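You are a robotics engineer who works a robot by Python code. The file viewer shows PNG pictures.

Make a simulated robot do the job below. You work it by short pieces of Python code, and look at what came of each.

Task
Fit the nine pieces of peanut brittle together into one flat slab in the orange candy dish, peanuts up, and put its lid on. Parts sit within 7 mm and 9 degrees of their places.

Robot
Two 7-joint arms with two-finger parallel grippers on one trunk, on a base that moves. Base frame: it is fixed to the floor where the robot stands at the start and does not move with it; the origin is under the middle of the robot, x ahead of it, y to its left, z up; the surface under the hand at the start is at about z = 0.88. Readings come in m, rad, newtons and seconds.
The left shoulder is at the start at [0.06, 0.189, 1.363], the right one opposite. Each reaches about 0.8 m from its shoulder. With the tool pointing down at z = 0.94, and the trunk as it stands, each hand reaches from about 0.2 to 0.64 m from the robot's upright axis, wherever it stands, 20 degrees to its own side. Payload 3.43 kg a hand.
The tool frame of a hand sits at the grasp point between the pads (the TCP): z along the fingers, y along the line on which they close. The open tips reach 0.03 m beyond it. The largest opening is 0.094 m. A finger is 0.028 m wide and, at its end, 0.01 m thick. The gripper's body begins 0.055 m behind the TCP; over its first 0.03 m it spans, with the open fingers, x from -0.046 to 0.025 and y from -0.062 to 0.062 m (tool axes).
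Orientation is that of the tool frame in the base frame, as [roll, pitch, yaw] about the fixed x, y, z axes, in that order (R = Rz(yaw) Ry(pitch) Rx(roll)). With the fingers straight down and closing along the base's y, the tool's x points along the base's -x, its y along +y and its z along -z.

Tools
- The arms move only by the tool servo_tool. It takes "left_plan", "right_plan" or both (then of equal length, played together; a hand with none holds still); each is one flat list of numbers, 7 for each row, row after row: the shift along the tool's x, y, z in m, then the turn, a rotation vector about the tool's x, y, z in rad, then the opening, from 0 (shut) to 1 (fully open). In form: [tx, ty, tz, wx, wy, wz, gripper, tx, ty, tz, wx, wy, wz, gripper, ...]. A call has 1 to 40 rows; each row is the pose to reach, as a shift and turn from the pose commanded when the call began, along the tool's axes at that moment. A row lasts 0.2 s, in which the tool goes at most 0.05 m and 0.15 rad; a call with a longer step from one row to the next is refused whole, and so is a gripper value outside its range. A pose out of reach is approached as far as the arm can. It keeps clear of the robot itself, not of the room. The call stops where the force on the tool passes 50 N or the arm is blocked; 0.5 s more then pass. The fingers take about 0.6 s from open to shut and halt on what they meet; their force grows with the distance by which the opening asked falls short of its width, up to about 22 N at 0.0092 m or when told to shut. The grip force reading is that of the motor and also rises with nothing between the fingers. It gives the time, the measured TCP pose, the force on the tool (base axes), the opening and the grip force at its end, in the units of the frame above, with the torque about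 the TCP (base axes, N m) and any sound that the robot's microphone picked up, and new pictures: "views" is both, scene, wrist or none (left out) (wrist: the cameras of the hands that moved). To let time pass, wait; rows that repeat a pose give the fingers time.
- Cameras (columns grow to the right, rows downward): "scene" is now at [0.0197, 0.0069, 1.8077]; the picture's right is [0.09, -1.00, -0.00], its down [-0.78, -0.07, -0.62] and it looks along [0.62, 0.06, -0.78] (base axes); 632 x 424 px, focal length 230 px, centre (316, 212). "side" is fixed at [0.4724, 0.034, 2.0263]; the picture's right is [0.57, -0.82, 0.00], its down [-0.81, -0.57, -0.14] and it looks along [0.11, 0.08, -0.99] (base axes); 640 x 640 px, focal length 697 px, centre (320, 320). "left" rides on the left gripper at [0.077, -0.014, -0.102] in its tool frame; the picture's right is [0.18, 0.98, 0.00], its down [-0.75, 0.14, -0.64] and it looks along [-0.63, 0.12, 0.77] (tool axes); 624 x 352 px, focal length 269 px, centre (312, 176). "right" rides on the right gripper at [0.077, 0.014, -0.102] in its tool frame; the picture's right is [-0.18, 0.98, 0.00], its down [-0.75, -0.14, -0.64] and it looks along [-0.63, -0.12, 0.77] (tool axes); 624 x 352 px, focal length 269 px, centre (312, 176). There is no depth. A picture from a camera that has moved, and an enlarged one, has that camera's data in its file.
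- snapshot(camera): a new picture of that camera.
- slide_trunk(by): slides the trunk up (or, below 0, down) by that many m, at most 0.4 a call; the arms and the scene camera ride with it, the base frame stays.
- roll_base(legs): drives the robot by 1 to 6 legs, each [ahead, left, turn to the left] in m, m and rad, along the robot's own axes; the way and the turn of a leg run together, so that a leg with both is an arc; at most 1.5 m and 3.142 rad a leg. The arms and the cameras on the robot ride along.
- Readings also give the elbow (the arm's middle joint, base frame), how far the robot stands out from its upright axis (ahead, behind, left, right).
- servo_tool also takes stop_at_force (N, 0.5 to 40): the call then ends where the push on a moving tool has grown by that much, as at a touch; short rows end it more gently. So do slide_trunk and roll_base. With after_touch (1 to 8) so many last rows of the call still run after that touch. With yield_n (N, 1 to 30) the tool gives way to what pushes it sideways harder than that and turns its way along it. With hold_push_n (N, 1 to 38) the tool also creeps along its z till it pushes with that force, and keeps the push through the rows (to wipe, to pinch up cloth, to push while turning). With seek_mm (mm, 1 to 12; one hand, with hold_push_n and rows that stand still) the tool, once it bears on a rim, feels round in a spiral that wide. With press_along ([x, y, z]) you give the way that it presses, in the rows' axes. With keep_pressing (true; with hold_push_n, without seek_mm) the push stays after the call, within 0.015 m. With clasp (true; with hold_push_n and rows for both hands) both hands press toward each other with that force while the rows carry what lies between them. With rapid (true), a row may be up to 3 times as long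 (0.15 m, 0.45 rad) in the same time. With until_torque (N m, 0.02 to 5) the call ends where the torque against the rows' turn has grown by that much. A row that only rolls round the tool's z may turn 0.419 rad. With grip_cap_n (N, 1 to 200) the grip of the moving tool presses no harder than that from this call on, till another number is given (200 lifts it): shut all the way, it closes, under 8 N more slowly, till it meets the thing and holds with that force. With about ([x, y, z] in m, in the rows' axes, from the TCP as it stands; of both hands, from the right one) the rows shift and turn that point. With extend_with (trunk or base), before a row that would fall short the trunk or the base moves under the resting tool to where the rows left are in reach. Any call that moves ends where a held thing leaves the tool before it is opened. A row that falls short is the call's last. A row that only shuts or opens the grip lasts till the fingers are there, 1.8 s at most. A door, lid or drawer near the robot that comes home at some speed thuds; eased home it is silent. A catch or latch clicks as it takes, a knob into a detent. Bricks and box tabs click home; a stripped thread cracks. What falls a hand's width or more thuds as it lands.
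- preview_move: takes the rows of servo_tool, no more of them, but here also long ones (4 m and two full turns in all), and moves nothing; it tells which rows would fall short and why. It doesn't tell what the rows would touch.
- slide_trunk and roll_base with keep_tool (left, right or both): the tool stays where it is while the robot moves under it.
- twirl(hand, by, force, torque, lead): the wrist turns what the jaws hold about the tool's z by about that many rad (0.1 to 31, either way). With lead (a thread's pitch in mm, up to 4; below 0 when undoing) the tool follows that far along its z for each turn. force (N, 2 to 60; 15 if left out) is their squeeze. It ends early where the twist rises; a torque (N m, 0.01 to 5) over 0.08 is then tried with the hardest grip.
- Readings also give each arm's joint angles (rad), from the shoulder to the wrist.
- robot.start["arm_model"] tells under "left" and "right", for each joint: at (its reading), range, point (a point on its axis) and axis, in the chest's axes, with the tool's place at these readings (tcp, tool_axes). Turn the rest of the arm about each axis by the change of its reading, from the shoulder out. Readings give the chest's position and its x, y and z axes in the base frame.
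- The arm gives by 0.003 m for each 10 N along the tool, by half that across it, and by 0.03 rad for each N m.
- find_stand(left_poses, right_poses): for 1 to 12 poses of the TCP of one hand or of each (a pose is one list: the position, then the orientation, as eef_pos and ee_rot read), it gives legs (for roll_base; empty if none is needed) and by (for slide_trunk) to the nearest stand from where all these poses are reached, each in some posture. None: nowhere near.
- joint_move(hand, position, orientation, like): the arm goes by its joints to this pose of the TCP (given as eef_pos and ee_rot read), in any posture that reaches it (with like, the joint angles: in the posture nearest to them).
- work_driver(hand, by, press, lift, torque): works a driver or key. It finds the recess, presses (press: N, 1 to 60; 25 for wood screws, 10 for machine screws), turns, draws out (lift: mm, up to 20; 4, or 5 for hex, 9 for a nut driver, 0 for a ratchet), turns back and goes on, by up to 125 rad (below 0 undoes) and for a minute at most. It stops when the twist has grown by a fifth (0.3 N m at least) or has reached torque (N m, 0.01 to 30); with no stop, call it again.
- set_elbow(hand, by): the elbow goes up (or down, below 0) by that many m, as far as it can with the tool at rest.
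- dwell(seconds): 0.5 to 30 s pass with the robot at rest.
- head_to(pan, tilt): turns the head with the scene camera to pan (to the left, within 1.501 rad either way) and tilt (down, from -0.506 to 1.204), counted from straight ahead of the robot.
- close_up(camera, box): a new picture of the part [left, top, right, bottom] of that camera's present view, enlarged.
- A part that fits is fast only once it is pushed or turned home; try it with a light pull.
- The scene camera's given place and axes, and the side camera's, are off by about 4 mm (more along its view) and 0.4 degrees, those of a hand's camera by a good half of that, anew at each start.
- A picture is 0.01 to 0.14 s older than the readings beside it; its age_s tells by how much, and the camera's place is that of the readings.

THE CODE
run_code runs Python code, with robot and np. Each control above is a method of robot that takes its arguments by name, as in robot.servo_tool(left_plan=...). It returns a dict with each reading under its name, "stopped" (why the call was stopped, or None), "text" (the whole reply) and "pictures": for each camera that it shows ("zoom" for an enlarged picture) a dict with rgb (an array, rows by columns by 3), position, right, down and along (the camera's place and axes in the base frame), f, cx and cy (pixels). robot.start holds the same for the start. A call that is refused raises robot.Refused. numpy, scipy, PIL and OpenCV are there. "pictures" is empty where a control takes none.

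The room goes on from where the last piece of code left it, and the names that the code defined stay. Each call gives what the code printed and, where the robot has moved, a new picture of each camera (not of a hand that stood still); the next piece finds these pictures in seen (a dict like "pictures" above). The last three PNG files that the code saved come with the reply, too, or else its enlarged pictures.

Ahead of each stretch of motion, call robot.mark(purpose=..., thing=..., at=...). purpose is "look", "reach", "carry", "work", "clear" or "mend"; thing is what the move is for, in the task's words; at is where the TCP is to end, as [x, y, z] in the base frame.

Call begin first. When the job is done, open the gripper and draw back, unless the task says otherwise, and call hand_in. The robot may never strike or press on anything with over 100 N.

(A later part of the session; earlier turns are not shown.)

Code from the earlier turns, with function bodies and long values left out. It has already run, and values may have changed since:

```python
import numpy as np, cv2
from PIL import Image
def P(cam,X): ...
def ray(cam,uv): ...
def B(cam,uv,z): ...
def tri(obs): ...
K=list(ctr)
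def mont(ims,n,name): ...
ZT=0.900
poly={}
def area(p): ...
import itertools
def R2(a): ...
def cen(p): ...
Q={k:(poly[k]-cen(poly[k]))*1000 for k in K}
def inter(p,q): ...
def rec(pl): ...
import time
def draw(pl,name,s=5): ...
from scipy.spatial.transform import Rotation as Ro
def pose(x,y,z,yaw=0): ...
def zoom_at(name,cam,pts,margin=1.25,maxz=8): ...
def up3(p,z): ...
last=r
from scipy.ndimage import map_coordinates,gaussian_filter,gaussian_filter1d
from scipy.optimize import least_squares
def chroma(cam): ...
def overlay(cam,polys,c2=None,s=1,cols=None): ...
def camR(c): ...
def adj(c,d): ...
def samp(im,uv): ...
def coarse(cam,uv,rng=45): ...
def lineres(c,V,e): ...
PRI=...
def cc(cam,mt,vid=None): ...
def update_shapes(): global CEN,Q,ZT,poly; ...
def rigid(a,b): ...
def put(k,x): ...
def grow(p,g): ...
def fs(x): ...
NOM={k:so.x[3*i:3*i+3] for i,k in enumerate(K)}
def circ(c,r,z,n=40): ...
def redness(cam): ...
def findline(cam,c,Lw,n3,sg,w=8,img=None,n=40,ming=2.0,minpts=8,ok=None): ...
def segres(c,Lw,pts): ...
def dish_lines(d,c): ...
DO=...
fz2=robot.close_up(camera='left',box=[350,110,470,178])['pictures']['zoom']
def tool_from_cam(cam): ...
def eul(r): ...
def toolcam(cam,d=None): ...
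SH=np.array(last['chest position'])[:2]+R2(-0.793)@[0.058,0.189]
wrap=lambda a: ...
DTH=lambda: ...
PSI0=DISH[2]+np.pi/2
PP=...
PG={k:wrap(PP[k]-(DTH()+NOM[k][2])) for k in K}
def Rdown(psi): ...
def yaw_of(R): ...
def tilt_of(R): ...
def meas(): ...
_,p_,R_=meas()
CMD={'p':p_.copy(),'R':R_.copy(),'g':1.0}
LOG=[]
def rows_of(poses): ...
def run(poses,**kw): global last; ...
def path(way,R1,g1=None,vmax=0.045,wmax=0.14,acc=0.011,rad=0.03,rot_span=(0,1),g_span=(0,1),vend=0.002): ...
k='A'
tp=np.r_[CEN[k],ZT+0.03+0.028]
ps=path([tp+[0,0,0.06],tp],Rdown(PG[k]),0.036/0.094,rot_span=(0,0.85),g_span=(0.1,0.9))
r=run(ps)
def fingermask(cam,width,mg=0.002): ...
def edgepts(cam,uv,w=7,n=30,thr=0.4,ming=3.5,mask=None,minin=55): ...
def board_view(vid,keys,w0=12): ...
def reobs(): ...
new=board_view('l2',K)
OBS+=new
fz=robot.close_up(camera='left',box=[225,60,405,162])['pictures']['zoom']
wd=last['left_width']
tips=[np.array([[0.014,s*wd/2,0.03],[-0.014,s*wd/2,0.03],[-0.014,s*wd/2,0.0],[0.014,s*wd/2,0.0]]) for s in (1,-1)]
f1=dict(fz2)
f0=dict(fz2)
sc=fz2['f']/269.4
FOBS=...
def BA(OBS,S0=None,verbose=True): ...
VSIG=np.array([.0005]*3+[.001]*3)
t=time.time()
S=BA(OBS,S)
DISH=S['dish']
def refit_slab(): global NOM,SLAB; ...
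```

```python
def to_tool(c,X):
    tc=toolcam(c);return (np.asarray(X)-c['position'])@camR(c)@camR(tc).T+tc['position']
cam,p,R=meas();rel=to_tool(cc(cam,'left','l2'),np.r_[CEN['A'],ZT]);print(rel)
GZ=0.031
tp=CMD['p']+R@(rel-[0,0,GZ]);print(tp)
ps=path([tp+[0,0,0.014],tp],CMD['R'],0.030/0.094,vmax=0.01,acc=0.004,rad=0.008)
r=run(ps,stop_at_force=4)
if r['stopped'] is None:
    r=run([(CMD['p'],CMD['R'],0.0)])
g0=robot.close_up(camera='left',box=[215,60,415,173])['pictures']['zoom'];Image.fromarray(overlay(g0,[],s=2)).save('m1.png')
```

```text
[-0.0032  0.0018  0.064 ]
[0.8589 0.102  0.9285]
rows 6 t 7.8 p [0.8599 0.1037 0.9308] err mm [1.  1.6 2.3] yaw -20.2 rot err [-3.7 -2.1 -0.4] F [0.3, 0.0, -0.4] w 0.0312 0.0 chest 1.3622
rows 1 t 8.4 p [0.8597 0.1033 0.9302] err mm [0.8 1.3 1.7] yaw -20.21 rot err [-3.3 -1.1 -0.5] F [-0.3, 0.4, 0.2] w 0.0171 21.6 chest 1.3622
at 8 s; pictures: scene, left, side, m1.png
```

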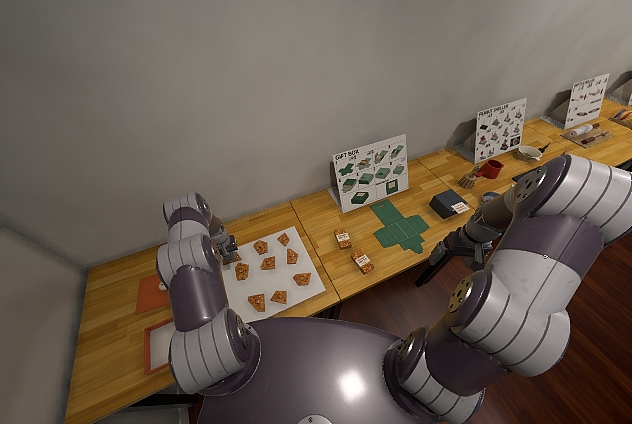

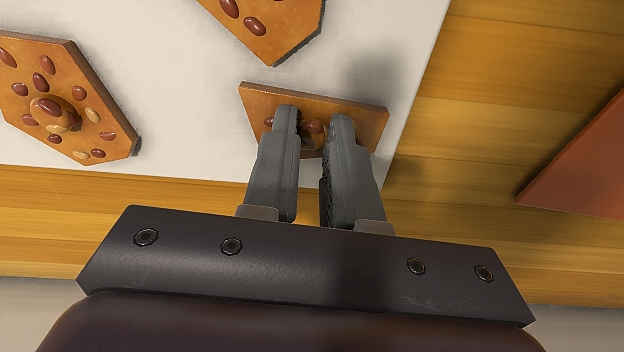

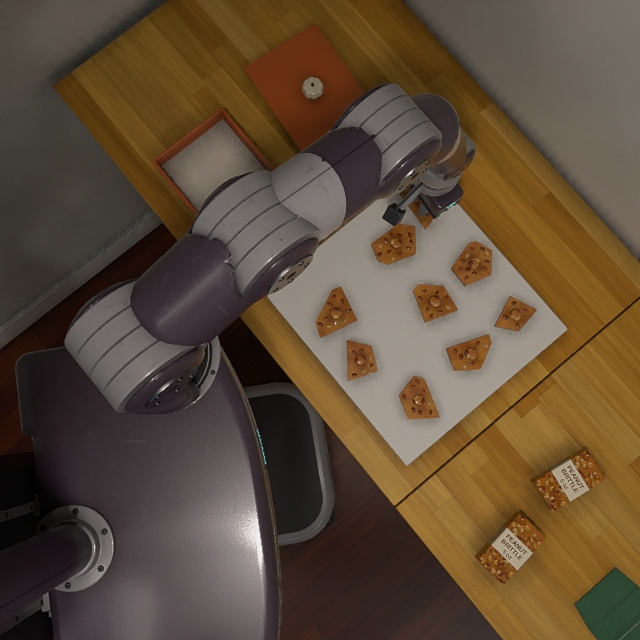

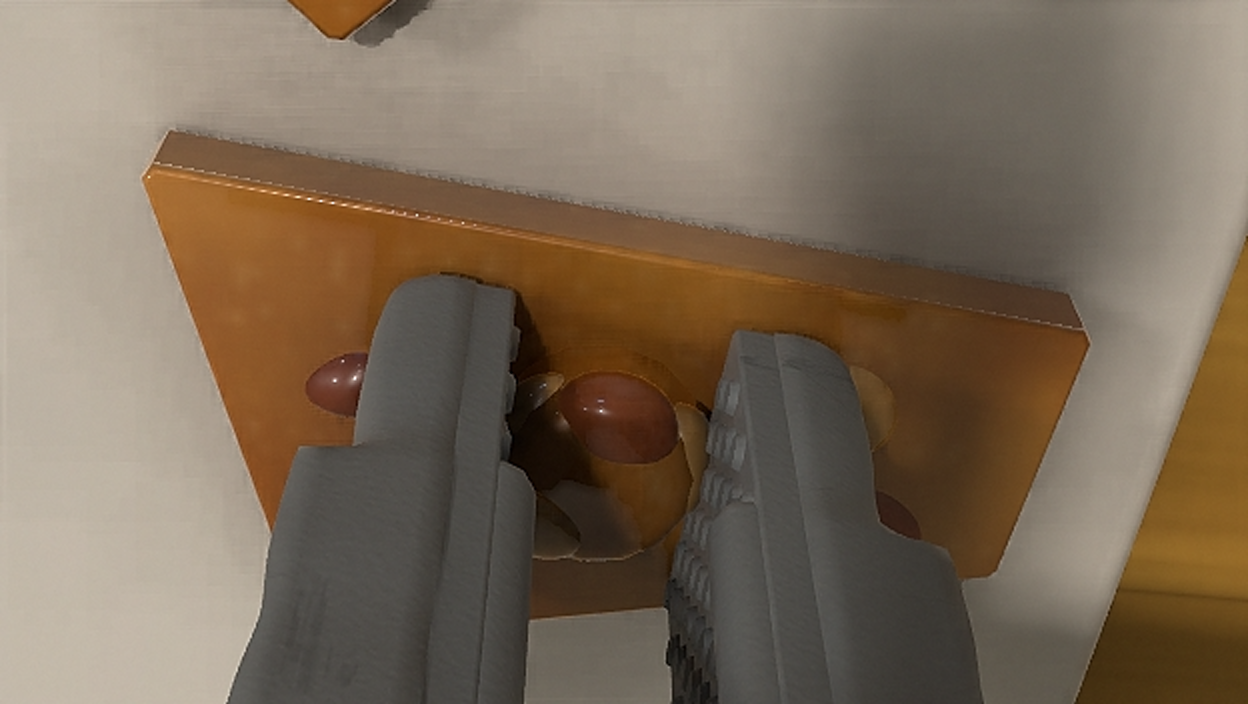

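```python
RD0=Rdown(0)   # 'hand frame': origin TCP, z up when the tool points down, x away from the camera
def handcam(cam):
    c=toolcam(cam);return {**c,**{a:RD0@c[a] for a in('position','right','down','along')}}
def place3(k,x):
    return (Ro.from_rotvec([x[4],x[5],0]).as_matrix()@up3(Q[k]@R2(x[3]).T/1000,0).T).T+x[:3]
def fit_piece(k,cam,c,x0,mask=None,ws=(14,6,4),sig=(.01,.01,.01,.2,.02,.02),minin=40,quiet=False):
    x=np.array(x0,float)
    for w in ws:
        e=edgepts(cam,P(c,place3(k,x)),w=w,mask=mask,n=40,minin=minin)
        if not e: print(k,'no edges');return None
        so=least_squares(lambda y:np.r_[lineres(c,place3(k,y),e)/0.0001,(y-x0)/np.array(sig)],x,x_scale=0.001,loss='soft_l1');x=so.x
    sd=np.sqrt(np.diag(np.linalg.inv(so.jac.T@so.jac)))
    if not quiet: print(k,'edges',[i for i,_ in e[::2]],'xyz',(x[:3]*1000).round(2),'ang',np.degrees(x[3:]).round(2),'sd',(sd[:3]*1000).round(2),np.degrees(sd[3:]).round(2),'maxres',(np.abs(so.fun[:-6]).max()*0.1).round(2))
    return x
def inhand(k,x0,**kw):
    cam,p,R=meas();zc=zoom_at('left',handcam(cam),place3(k,x0),1.35)
    x=fit_piece(k,zc,handcam(zc),x0,fingermask(zc,last['left_width']+0.002,0.001),**kw)
    return x,zc
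HX,zc=inhand('A',np.r_[0,0,-0.032,-yaw_of(CMD['R']),0,0],sig=(.01,.01,.01,.2,.005,.005))
Image.fromarray(overlay(zc,[place3('A',HX),place3('A',HX-[0,0,0.007,0,0,0])],handcam(zc),s=2,cols=[(0,255,0),(0,0,255)])).save('m1.png')
new=board_view('l3','BC',w0=16);OBS+=new;S=BA(OBS,S,False);update_shapes();DISH=S['dish'];refit_slab()
for l in LOG: print(l[0],l[2],l[4]['left_eef_pos'])
```

```text
A edges [0, 2, 3] xyz [ -0.5    0.09 -31.35] ang [20.03  0.   -0.  ] sd [0.12 0.08 0.19] [0.16 0.28 0.28] maxres 0.0
[('C', 5)]
l0 G [-0.05 -0.04 -0.03  0.03  0.   -0.03  0.14 -0.41  0.01  0.  ]
rms mm 0.060050921276881775
z [898.5] +- [1.4]
fin [14.1 29.1  0.6 37.6] +- [0.2 0.9 0.4 0.5]
dish [  702.3   392.6 -1840.7   200.6   140.4   885.2   909.8     5.5     2.5     3.1] +- [0.9 0.4 1.2 0.4 0.5 1.5 1.5 0.4 0.5 0.3]
side [-0.4  0.7 -4.   1.8 -2.8 -3.4] +- [1.4 1.6 1.5 1.4 1.2 1.1]
scene [  2.    4.4 -10.6   1.8   0.8   2.4] +- [0.9 0.9 1.5 0.9 1.1 1.2]
left [ 0.8 -1.3  2.6 -5.3 -0.4  0.5] +- [0.2 0.6 1.4 1.  1.  1. ]
c0 [-0.2  0.2 -0.3 -0.1 -0.4  0.1] +- [0.5 0.5 0.4 0.8 0.8 0.7]
c1 [ 0.2 -0.1  0.2  0.2  0.4 -0. ] +- [0.5 0.5 0.4 0.8 0.8 0.7]
l0 [ 0.  -0.1  0.6 -0.3  1.   0.4] +- [0.4 0.4 0.4 0.8 0.8 0.6]
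l1 [ 0.4  0.8  0.6 -1.1 -0.2 -0.8] +- [0.4 0.4 0.3 0.8 0.8 0.7]
l2 [ 0.5 -0.2 -1.3  0.3 -0.5  0.2] +- [0.3 0.3 0.3 0.9 0.9 0.7]
l3 [-0.4 -0.2  0.3  0.3  0.1  0.1] +- [0.3 0.3 0.4 0.9 0.9 0.9]
g,w,h [  0.9201 200.632  140.4306] 0.217751434969089
[0.8553 0.1014 0.9615] [0.8563 0.1008 0.9614] [0.8556, 0.1, 0.9616]
[0.8589 0.102  0.9285] [0.8599 0.1037 0.9308] [0.8604, 0.1021, 0.9307]
[0.8589 0.102  0.9285] [0.8597 0.1033 0.9302] [0.86, 0.1015, 0.9311]
at 8 s; pictures: m1.png
```

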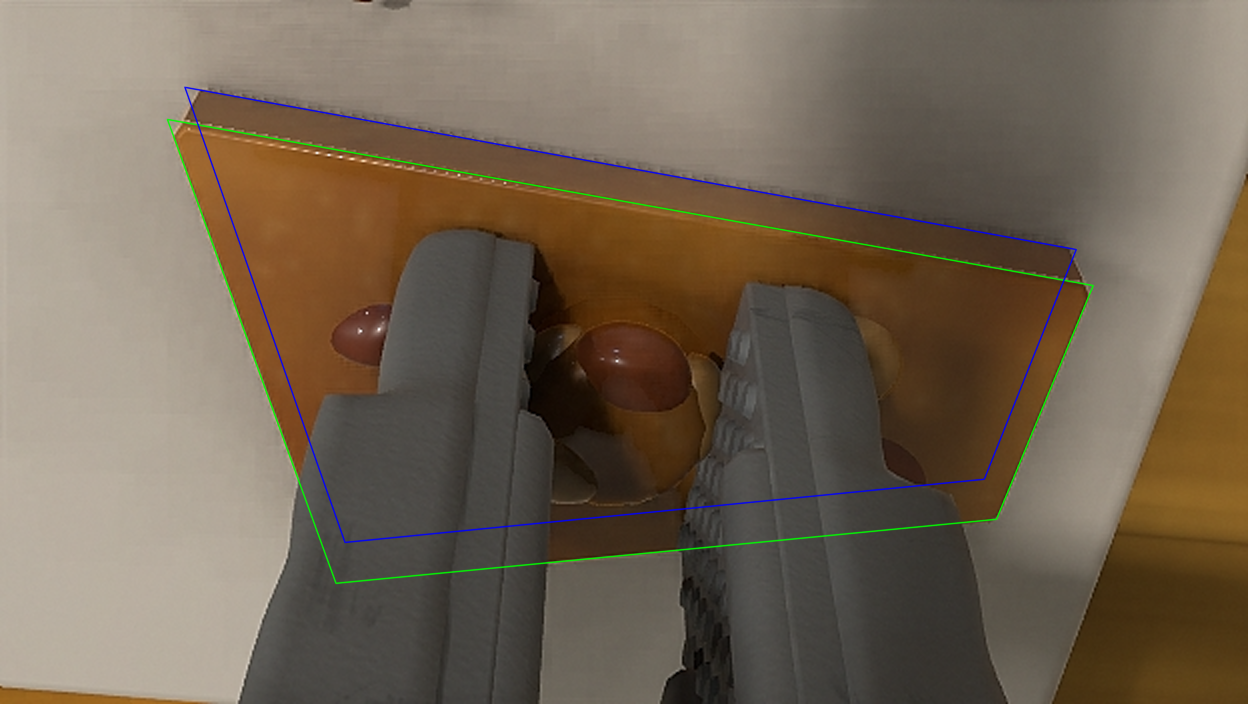

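```python
TH=0.007
def target(k,off=(0,0),dth=0,dish=None):
    d=DISH if dish is None else dish;th=d[2]+np.pi
    return d[:2]+R2(th)@(NOM[k][:2]+np.array(off))/1000, th+NOM[k][2]+dth
def tcp_for(k,HX,h,off=(0,0)):
    c,a=target(k,off);psi=wrap(a-HX[3]);return np.r_[c-R2(psi)@HX[:2],DISH[5]+h+TH-HX[2]],psi
def carry(k,HX,h,off):
    tp,psi=tcp_for(k,HX,h,off);zc=0.99
    ps=path([np.r_[CMD['p'][:2],zc],np.r_[tp[:2],zc],tp],Rdown(psi),0.0,rot_span=(0.07,0.9),rad=0.035)
    pv=robot.preview_move(left_plan=rows_of(ps))['text'];assert pv.startswith('every row is in reach'),pv
    robot.mark(purpose='carry',thing='piece of peanut brittle',at=[float(x) for x in tcp_for(k,HX,0)[0]])
    return run(ps)
r=carry('A',HX,0.033,(4,4))
cam,p,R=meas();c=cc(cam,'left')
Image.fromarray(overlay(cam,[q[1] for q in dish_lines(DISH,c) if q[4]],c,s=2)).save('m1.png')
HX,zc=inhand('A',HX,sig=(.003,.003,.003,.1,.005,.005),ws=(8,4))
Image.fromarray(overlay(zc,[place3('A',HX)],handcam(zc),s=2)).save('m2.png')
```

```text
rows 29 t 14.9 p [0.7319 0.3275 0.9564] err mm [-0.9  1.2 -0.1] yaw 164.7 rot err [-3.1 -0.9  0.4] F [-0.7, -0.3, -0.4] w 0.0171 22.2 chest 1.3639
A edges [0, 1, 2] xyz [ -0.64   0.11 -31.  ] ang [20.08  0.01  0.02] sd [0.27 0.16 0.32] [0.45 0.28 0.28] maxres 0.02
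at 15 s; pictures: scene, left, side, m1.png, m2.png
```

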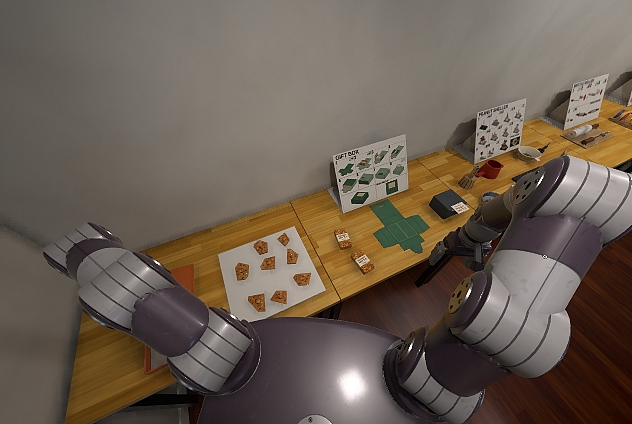

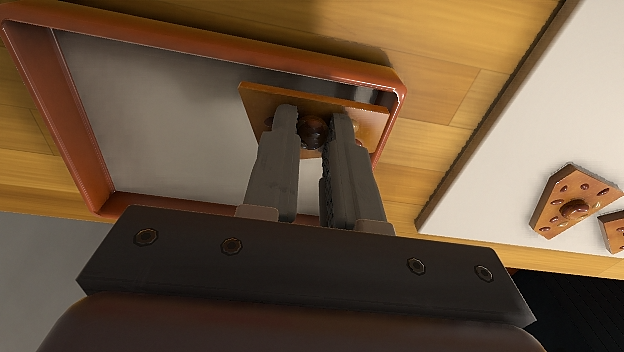

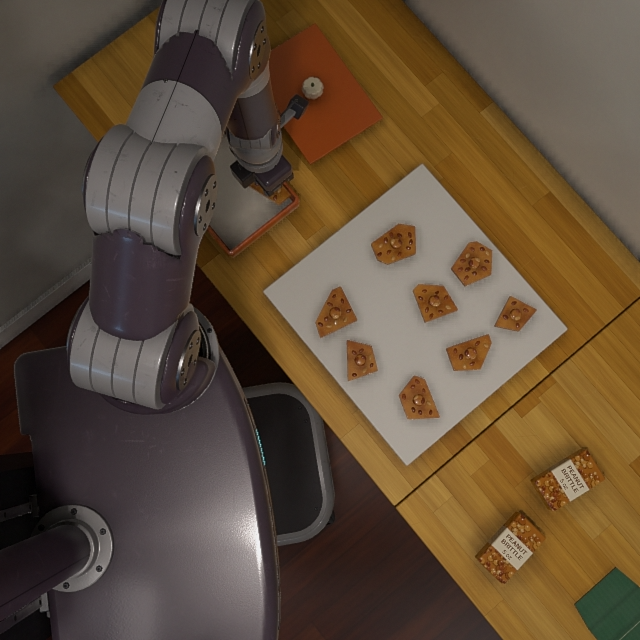

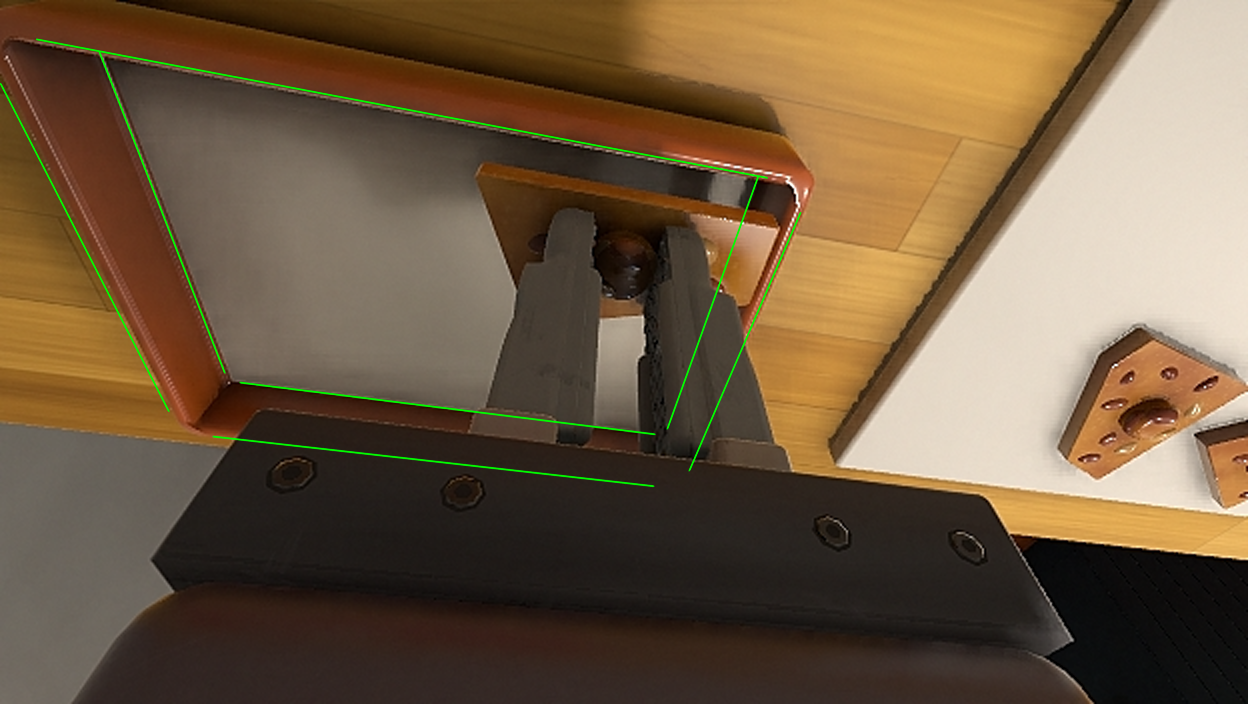

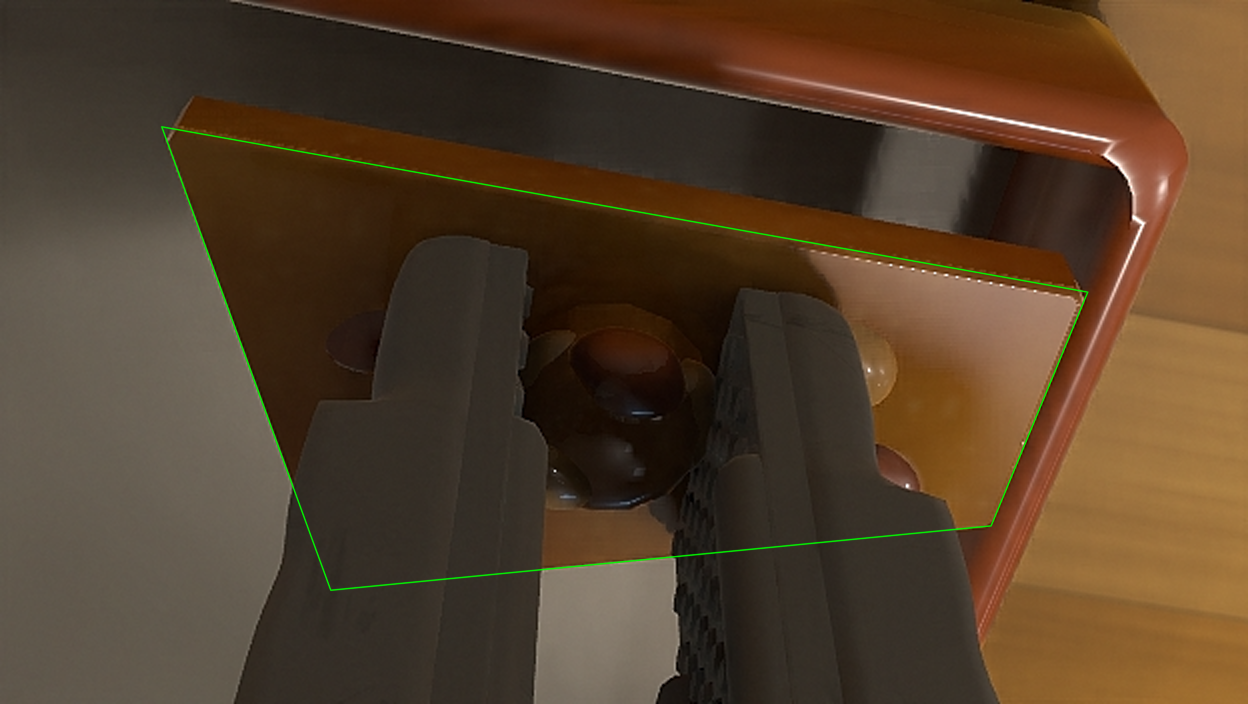

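```python
print(last['left_elbow'],last['left_joint angles'],last['stands out'])
def big():
    cam,p,R=meas();rows=[]
    for j in range(3): rows.append(np.hstack([robot.close_up(camera='left',box=[156*i,88*j,156*(i+1),88*(j+1)])['pictures']['zoom']['rgb'] for i in range(4)]))
    return {**{a:cam[a] for a in('position','right','down','along')},'f':269.4*4,'cx':312*4.,'cy':176*4.,'rgb':np.vstack(rows),'cmd':(CMD['p'].copy(),CMD['R'].copy())}
t=time.time();bg=big();print(time.time()-t)
def heldmask(cam,k,HX):
    m=fingermask(cam,last['left_width']+0.002,0.0015)
    if k:
        X=np.r_[place3(k,HX),place3(k,HX-[0,0,TH,0,0,0])];m2=np.zeros_like(m);cv2.fillConvexPoly(m2,cv2.convexHull(np.round(P(handcam(cam),X)).astype(np.int32)),1);m|=cv2.dilate(m2,np.ones((9,9)))
    s=cam['f']/269.4;body=(np.array([[70,280],[126,200],[496,243],[545,325],[545,400],[70,400]])-[312,176])*s+[cam['cx'],cam['cy']];cv2.fillPoly(m,[body.astype(np.int32)],1)
    return m
def relred(cam):
    if 'rr' not in cam:
        a=gaussian_filter(cam['rgb'].astype(np.float32),(0.8,0.8,0));cam['rr']=200*(a[...,0]-a[...,1])/(a[...,0]+a[...,1]+10)
    return cam['rr']
def dish_obs(bg,c,m,w,dish=None):
    img=np.where(m>0,np.nan,redness(bg));out=[]
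    for key,Lw,n,sg,vis in dish_lines(DISH if dish is None else dish,c):
        pts=findline(bg,c,Lw,n,sg,w,img=img,n=70,ming=1.2) if vis else None
        if pts is not None: out.append((key,pts))
    return out
m=heldmask(bg,'A',HX);ob=dish_obs(bg,cc(bg,'left'),m,16);print([o[0] for o in ob])
DO+=[(bg,'left','l4',key,pts) for key,pts in ob]
e=edgepts(bg,P(cc(bg,'left'),up3(poly['I'],ZT)),w=14);OBS.append(dict(mt='left',vid='l4',k='I',cam=bg,e=e));print(len(e))
VSIG=np.array([.0008]*3+[.002]*3)
S=BA(OBS,S,False);update_shapes();DISH=S['dish'];refit_slab()
c=cc(bg,'left','l4');im=overlay(bg,[q[1] for q in dish_lines(DISH,c) if q[4]]+[up3(poly['I'],ZT)],c)
for key,pts in ob:
    for p in pts: cv2.circle(im,(int(p[0]),int(p[1])),6,(0,255,255),1)
Image.fromarray(im[:,:1700]).save('m1.png')
```

```text
[0.696, 0.3129, 1.4323] [1.131, 0.923, 0.595, 1.607, 0.218, 0.017, 2.32] [0.422, 0.264, 0.56, 0.434]
5.997438192367554
[('in', 1), ('liner', 2), ('out', 2)]
10
l0 G [-0.06 -0.05 -0.03  0.03  0.   -0.03  0.15 -0.41  0.01  0.01]
l4 I [ 0.06 -0.05  0.02 -0.02 -0.08 -0.04  0.14  0.14 -0.67 -0.06]
rms mm 0.06731680039687381
z [899.5] +- [1.2]
fin [14.2 29.2  0.9 37.3] +- [0.1 0.9 0.3 0.4]
dish [  701.7   392.2 -1840.7   200.4   140.3   886.2   910.9     5.5     2.5     3.1] +- [0.5 0.5 1.4 0.4 0.5 1.2 1.2 0.4 0.5 0.2]
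side [-0.4  0.6 -3.8  1.5 -3.  -3.3] +- [1.4 1.7 1.7 1.5 1.3 1.3]
scene [  2.    4.1 -10.5   1.5   0.8   2.2] +- [1.  1.1 1.6 1.5 1.6 1.7]
left [ 0.8 -1.1  1.7 -4.9 -0.8  0.5] +- [0.2 0.6 1.  1.2 1.3 1.2]
c0 [-0.2  0.3 -0.3  0.1 -0.4  0.3] +- [0.7 0.7 0.6 1.4 1.4 1.4]
c1 [ 0.4 -0.   0.1  0.1  0.5  0.1] +- [0.7 0.7 0.6 1.4 1.4 1.4]
l0 [-0.2 -0.   0.9 -0.7  1.4  0.5] +- [0.6 0.5 0.6 1.2 1.1 1. ]
l1 [ 0.4  0.7  0.9 -1.2 -0.9 -1.3] +- [0.5 0.5 0.4 1.4 1.2 1. ]
l2 [ 0.5 -0.3 -1.4  0.3 -1.1  0.1] +- [0.5 0.5 0.5 1.6 1.5 1.1]
l3 [-0.7 -0.3  0.3  0.7  0.2  0.1] +- [0.5 0.5 0.5 1.8 1.8 1.7]
l4 [-0.4  0.2 -0.4 -1.8 -0.1 -0.4] +- [0.5 0.6 0.6 1.5 1.3 1.2]
g,w,h [  0.8929 200.216  140.1194] 0.20950214491440722
at 15 s; pictures: m1.png
```

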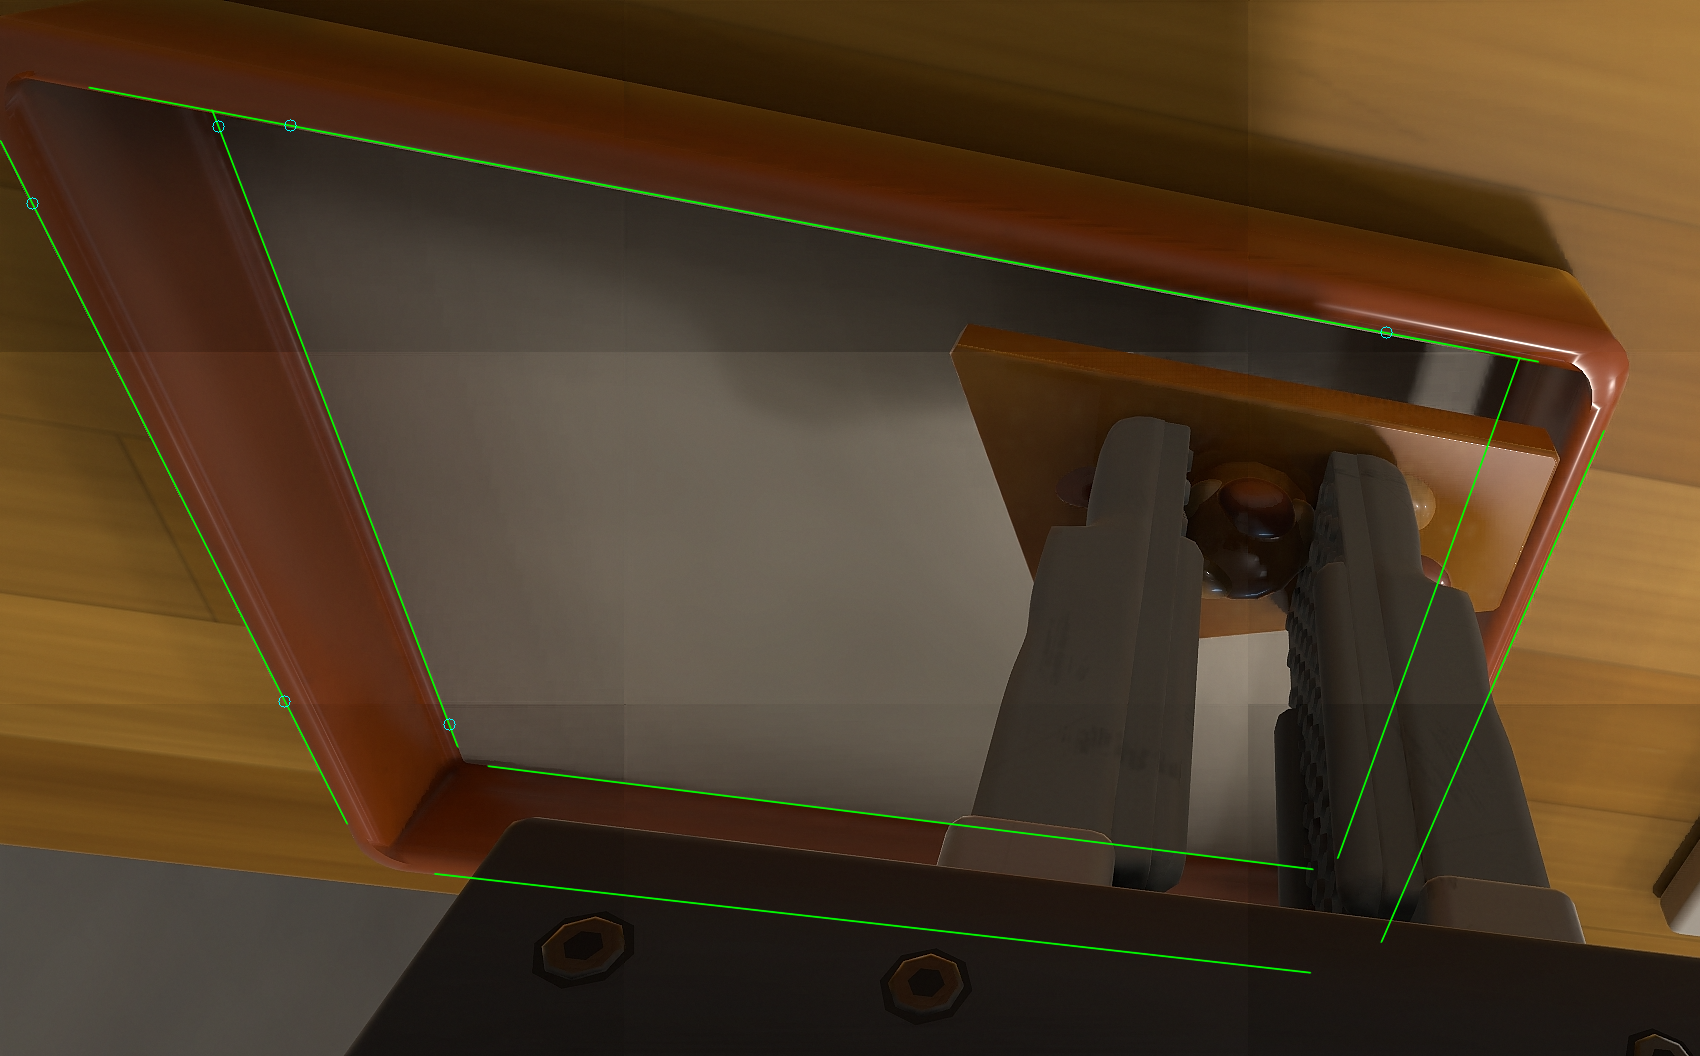

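```python
def fingermask(cam,width,mg=0.002):
    c=toolcam(cam);m=np.zeros(cam['rgb'].shape[:2],np.uint8)
    def box(x0,x1,y0,y1,z0,z1):
        X=np.array(list(itertools.product((x0,x1),(y0,y1),(z0,z1))));cv2.fillConvexPoly(m,cv2.convexHull(np.round(P(c,X)).astype(np.int32)),1)
    for sg in (1,-1):
        box(-0.014-mg,0.014+mg,sg*(width/2-mg),sg*(width/2+0.011+mg),-0.02,0.0295)
        box(-0.0155,0.0155,sg*(width/2-mg-0.001),sg*(width/2+0.017),-0.055,0.006)
    s=cam['f']/269.4;body=(np.array([[70,280],[127,202],[496,244],[545,325],[545,400],[70,400]])-[312,176])*s+[cam['cx'],cam['cy']];cv2.fillPoly(m,[body.astype(np.int32)],1)
    return m
def hand_world(c):
    h=handcam(c);Rw=camR(c)@camR(h).T;return c['position']-Rw@h['position'],Rw
def piece_state(k,HX,c):
    pw,Rw=hand_world(c);X=place3(k,HX)@Rw.T+pw;th=DISH[2]+np.pi
    x=rigid(Q[k],(X[:,:2]-DISH[:2])@R2(th)*1000)
    print(k,'offset mm',(x[:2]-NOM[k][:2]).round(2),'deg',np.degrees(wrap(x[2]-NOM[k][2])).round(2),'bottom over floor',((X[:,2]-TH-DISH[5])*1000).round(1),'| true-cmd',((pw-CMD['p'])*1000).round(2),(Ro.from_matrix(Rw@RD0@CMD['R'].T).as_rotvec()*1000).round(1))
    return x
def cmd_for(k,HX,c,h,off=(0,0)):
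    pw,Rw=hand_world(c);tp,psi=tcp_for(k,HX,h,off)
    return CMD['p']+tp-pw,Ro.from_rotvec([0,0,wrap(psi-yaw_of(Rw@RD0))]).as_matrix()@CMD['R']
HX=fit_piece('A',g0,handcam(g0),HX,fingermask(g0,0.019,0.001),ws=(8,4),sig=(.01,.01,.01,.2,.005,.005))
c=cc(bg,'left','l4');piece_state('A',HX,c)
p1,R1=cmd_for('A',HX,c,0.006,(3,3));p2,_=cmd_for('A',HX,c,0.002,(0,0))
ps=path([p1,p2],R1,vmax=0.008,acc=0.004,rad=0.003,rot_span=(0,0.5))
r=run(ps,stop_at_force=3)
def locate(k,HX,placed=None,ws=(12,5),show=True):
    bg=big();m=heldmask(bg,k,HX);d=np.zeros(6)
    for w in ws:
        c=adj(bg,S['left']+d);ob=dish_obs(bg,c,m,w)
        def f(d):
            c=adj(bg,S['left']+d);L={q[0]:q[1] for q in dish_lines(DISH,c)}
            return np.concatenate([segres(c,L[key],pts)/0.00015 for key,pts in ob]+[d/np.array([.0012]*3+[.003]*3)])
        so=least_squares(f,d,x_scale=0.001,loss='soft_l1');d=so.x
    print([o[0] for o in ob],(so.fun[:-6]*0.15).round(2),'d',(d*1000).round(1))
    c=adj(bg,S['left']+d)
    if show:
        im=overlay({'rgb':(255*(bg['rgb']/255.)**0.7).astype(np.uint8)},[q[1] for q in dish_lines(DISH,c) if q[4]],c)
        if k: im=overlay({'rgb':im},[place3(k,HX)],handcam(bg),cols=[(0,255,255)])
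        for key,pts in ob:
            for p in pts: cv2.circle(im,(int(p[0]),int(p[1])),6,(255,255,0),1)
        Image.fromarray(im).save('m1.png')
    return bg,c,ob
bg,c,ob=locate('A',HX);piece_state('A',HX,c)
```

```text
A edges [0, 2, 3] xyz [ -1.31  -0.08 -30.13] ang [20.06  0.02  0.03] sd [0.12 0.08 0.19] [0.15 0.27 0.27] maxres 0.0
A offset mm [5.75 3.93] deg 0.07 bottom over floor [33.9 33.9 33.7 33.6] | true-cmd [-0.96  1.64  0.53] [-2.7  0.9  0.7]
rows 6 t 16.6 p [0.7356 0.3219 0.9244] err mm [ 0.5  2.3 -0.4] yaw 164.62 rot err [-3.8 -0.2  0.2] F [-0.3, 0.9, 0.0] w 0.0171 21.9 chest 1.3639
[('out', 0), ('in', 1), ('liner', 2), ('out', 2)] [ 0.03 -0.03  0.01 -0.02 -0.04 -0.04  0.05  0.02] d [ 0.9  1.5 -0.1 -1.4  0.9 -0.8]
A offset mm [-0.32 -0.2 ] deg 0.04 bottom over floor [2.4 2.4 2.1 2.1] | true-cmd [-0.82  1.39  0.78] [-3.9  1.2  1.4]
at 17 s; pictures: scene, left, side
```

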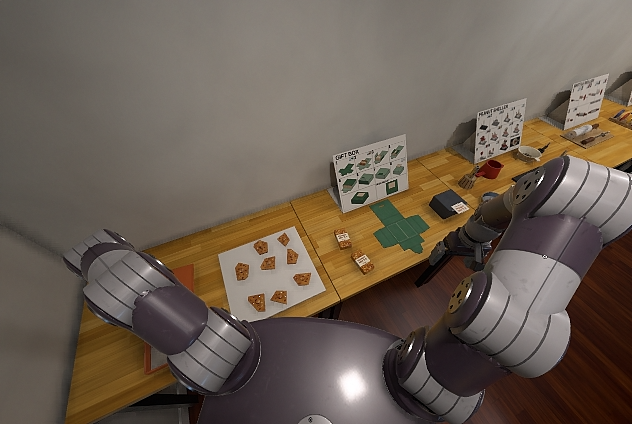

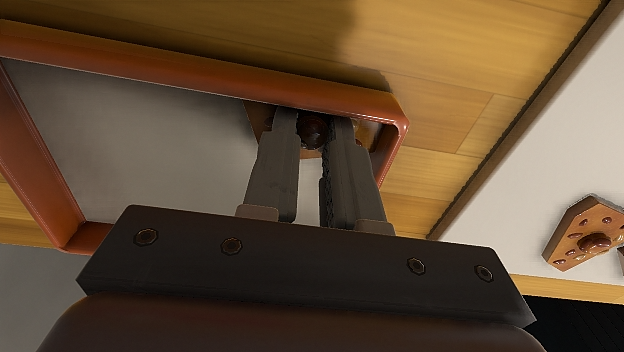

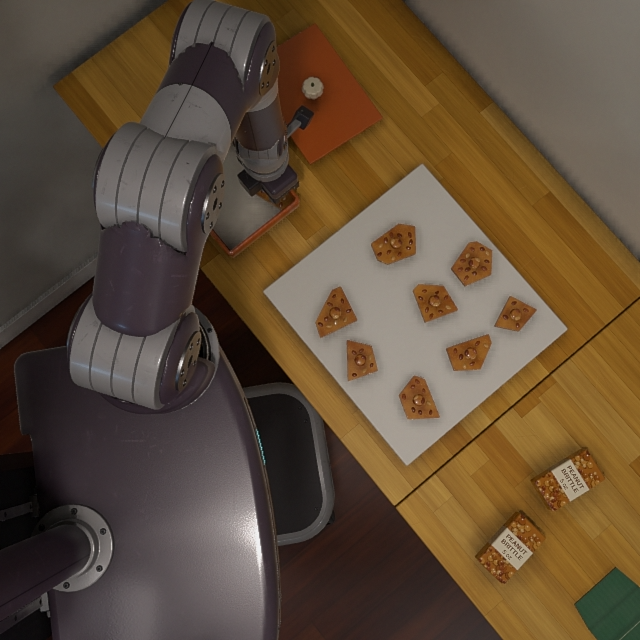

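```python
p0=CMD['p'].copy()
r=run([(p0-[0,0,0.0016],CMD['R'],0.0),(p0-[0,0,0.0028],CMD['R'],0.0)],stop_at_force=4)
print(r['left_moment'])
Image.open('m1.png').resize((1664,704)).save('m2.png')
```

```text
STOPPED stopped in row 2 (left hand): the force on the tool changed by as much as was asked; the commanded pose now lies on the row's line, as far along as the tool got
rows 2 t 17.7 p [0.7362 0.3214 0.9236] err mm [1.1 1.8 1.7] yaw 164.78 rot err [-2.  -0.5  2.9] F [0.9, 0.3, 1.0] w 0.0171 22.2 chest 1.3639
[0.03, 0.05, -0.01]
at 18 s; pictures: scene, side, m2.png
```

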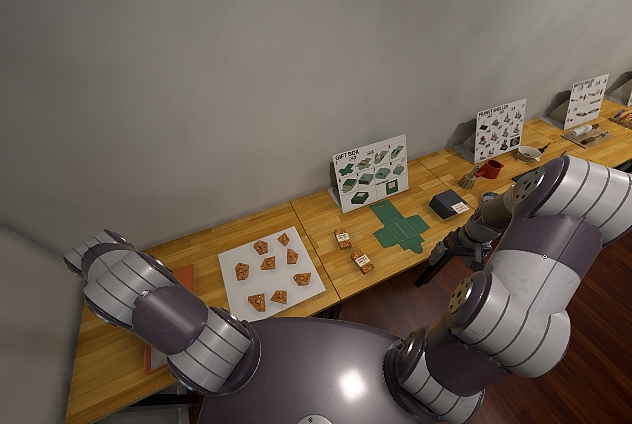

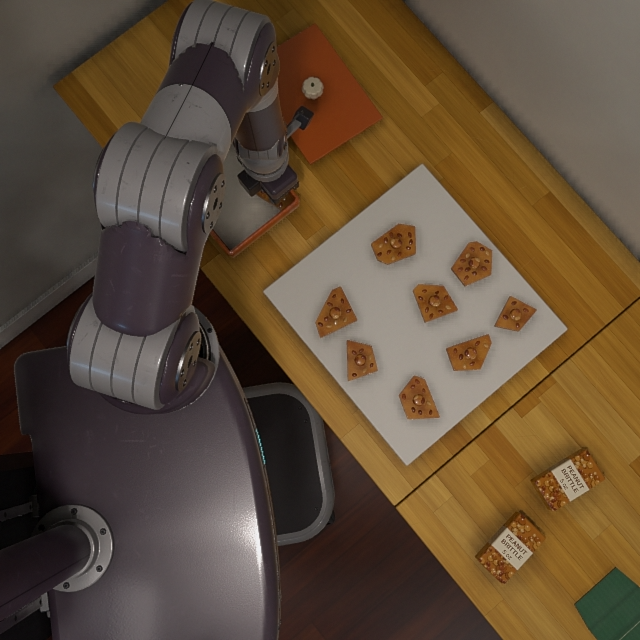

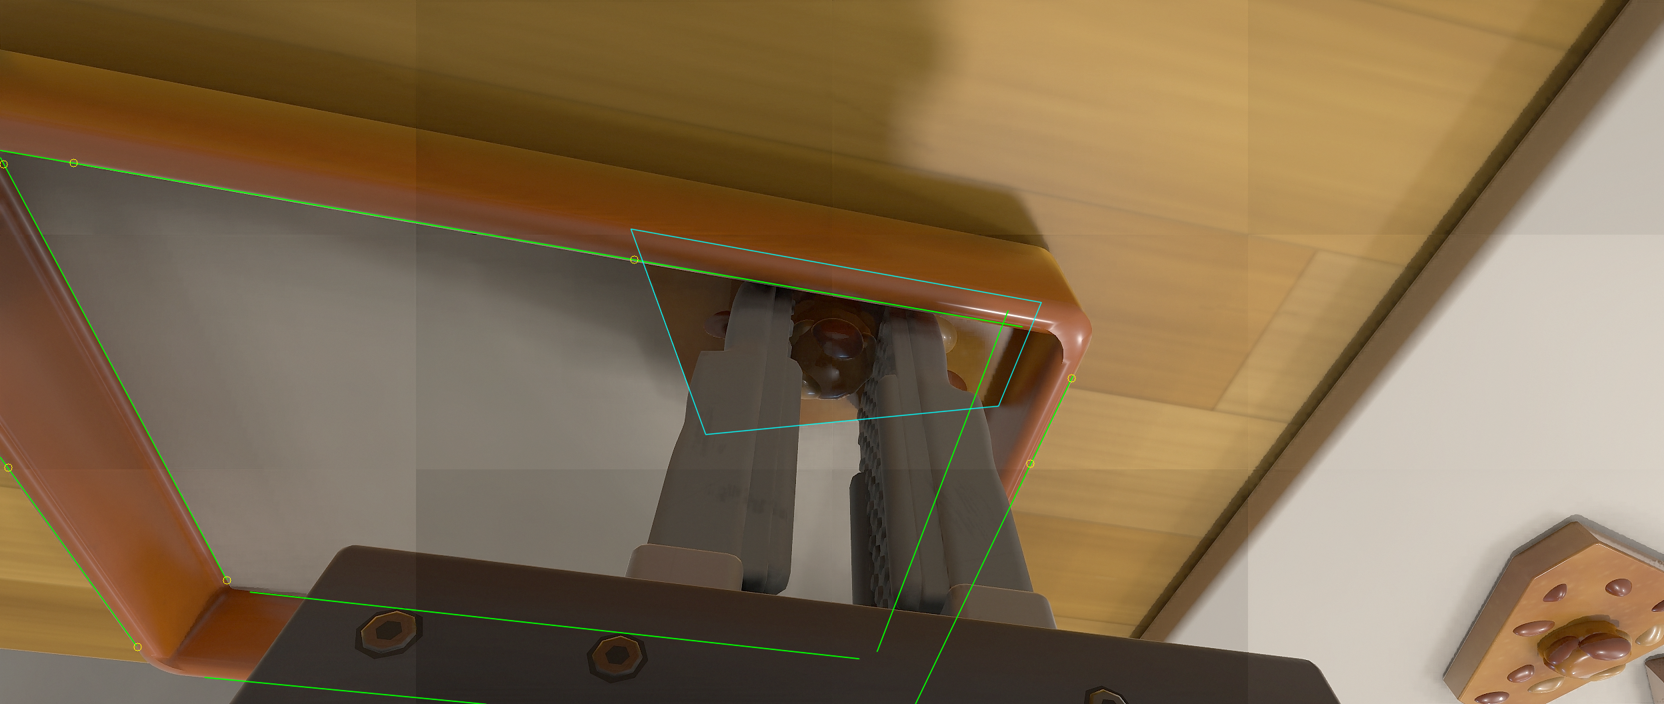

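```python
CMD.update(p=p0-[0,0,0.0015],R=R1.copy())
bg2,c2,ob2=locate('A',HX);piece_state('A',HX,c2)
print(hand_world(c)[0],hand_world(c2)[0])
```

```text
[('out', 0), ('liner', 2), ('out', 2)] [-0.01  0.01 -0.06 -0.02  0.04  0.03] d [ 0.7  0.2 -0.1 -1.6 -0.2  0.7]
A offset mm [-0.1  -1.79] deg 0.09 bottom over floor [0.8 0.8 0.7 0.6] | true-cmd [0.77 1.13 0.77] [-2.2  1.1  2.3]
[0.7343 0.321  0.9255] [0.7359 0.3207 0.924 ]
at 18 s; pictures: none, as the robot has not moved
```

```python
def locate(k,HX,ws=(26,10,5),show=True,bg=None):
    bg=bg or big();m=heldmask(bg,k,HX);d=np.zeros(6)
    for w in ws:
        c=adj(bg,S['left']+d);ob=dish_obs(bg,c,m,w)
        def f(d):
            c=adj(bg,S['left']+d);L={q[0]:q[1] for q in dish_lines(DISH,c)}
            return np.concatenate([segres(c,L[key],pts)/0.00015 for key,pts in ob]+[d/np.array([.0012]*3+[.003]*3)])
        so=least_squares(f,d,x_scale=0.001,loss='soft_l1');d=so.x
    print([o[0] for o in ob],(so.fun[:-6]*0.15).round(2),'d',(d*1000).round(1))
    c=adj(bg,S['left']+d)
    if show:
        im=overlay({'rgb':(255*(bg['rgb']/255.)**0.7).astype(np.uint8)},[q[1] for q in dish_lines(DISH,c) if q[4]]+[placed3(j) for j in PLACED],c)
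        if k: im=overlay({'rgb':im},[place3(k,HX)],handcam(bg),cols=[(0,255,255)])
        for key,pts in ob:
            for p in pts: cv2.circle(im,(int(p[0]),int(p[1])),6,(255,255,0),1)
        Image.fromarray(im[:1000,350:2150]).save('m1.png')
    return bg,c,ob
PLACED={}
def placed3(k):
    return up3(put(k,PLACED[k])/1000@R2(DISH[2]+np.pi).T+DISH[:2],DISH[5]+TH+0.0005)
bg2,c2,ob2=locate('A',HX,bg=bg2);piece_state('A',HX,c2)
```

```text
[('out', 0), ('in', 1), ('liner', 2), ('out', 2)] [-0.02  0.01 -0.04  0.02 -0.06 -0.03  0.05  0.02] d [ 0.3  1.5  0.9 -1.8  0.1  1.1]
A offset mm [-0.08 -0.13] deg 0.09 bottom over floor [0.9 0.9 0.7 0.7] | true-cmd [-0.81  1.61  0.82] [-2.7  1.4  2.2]
at 18 s; pictures: m1.png
```

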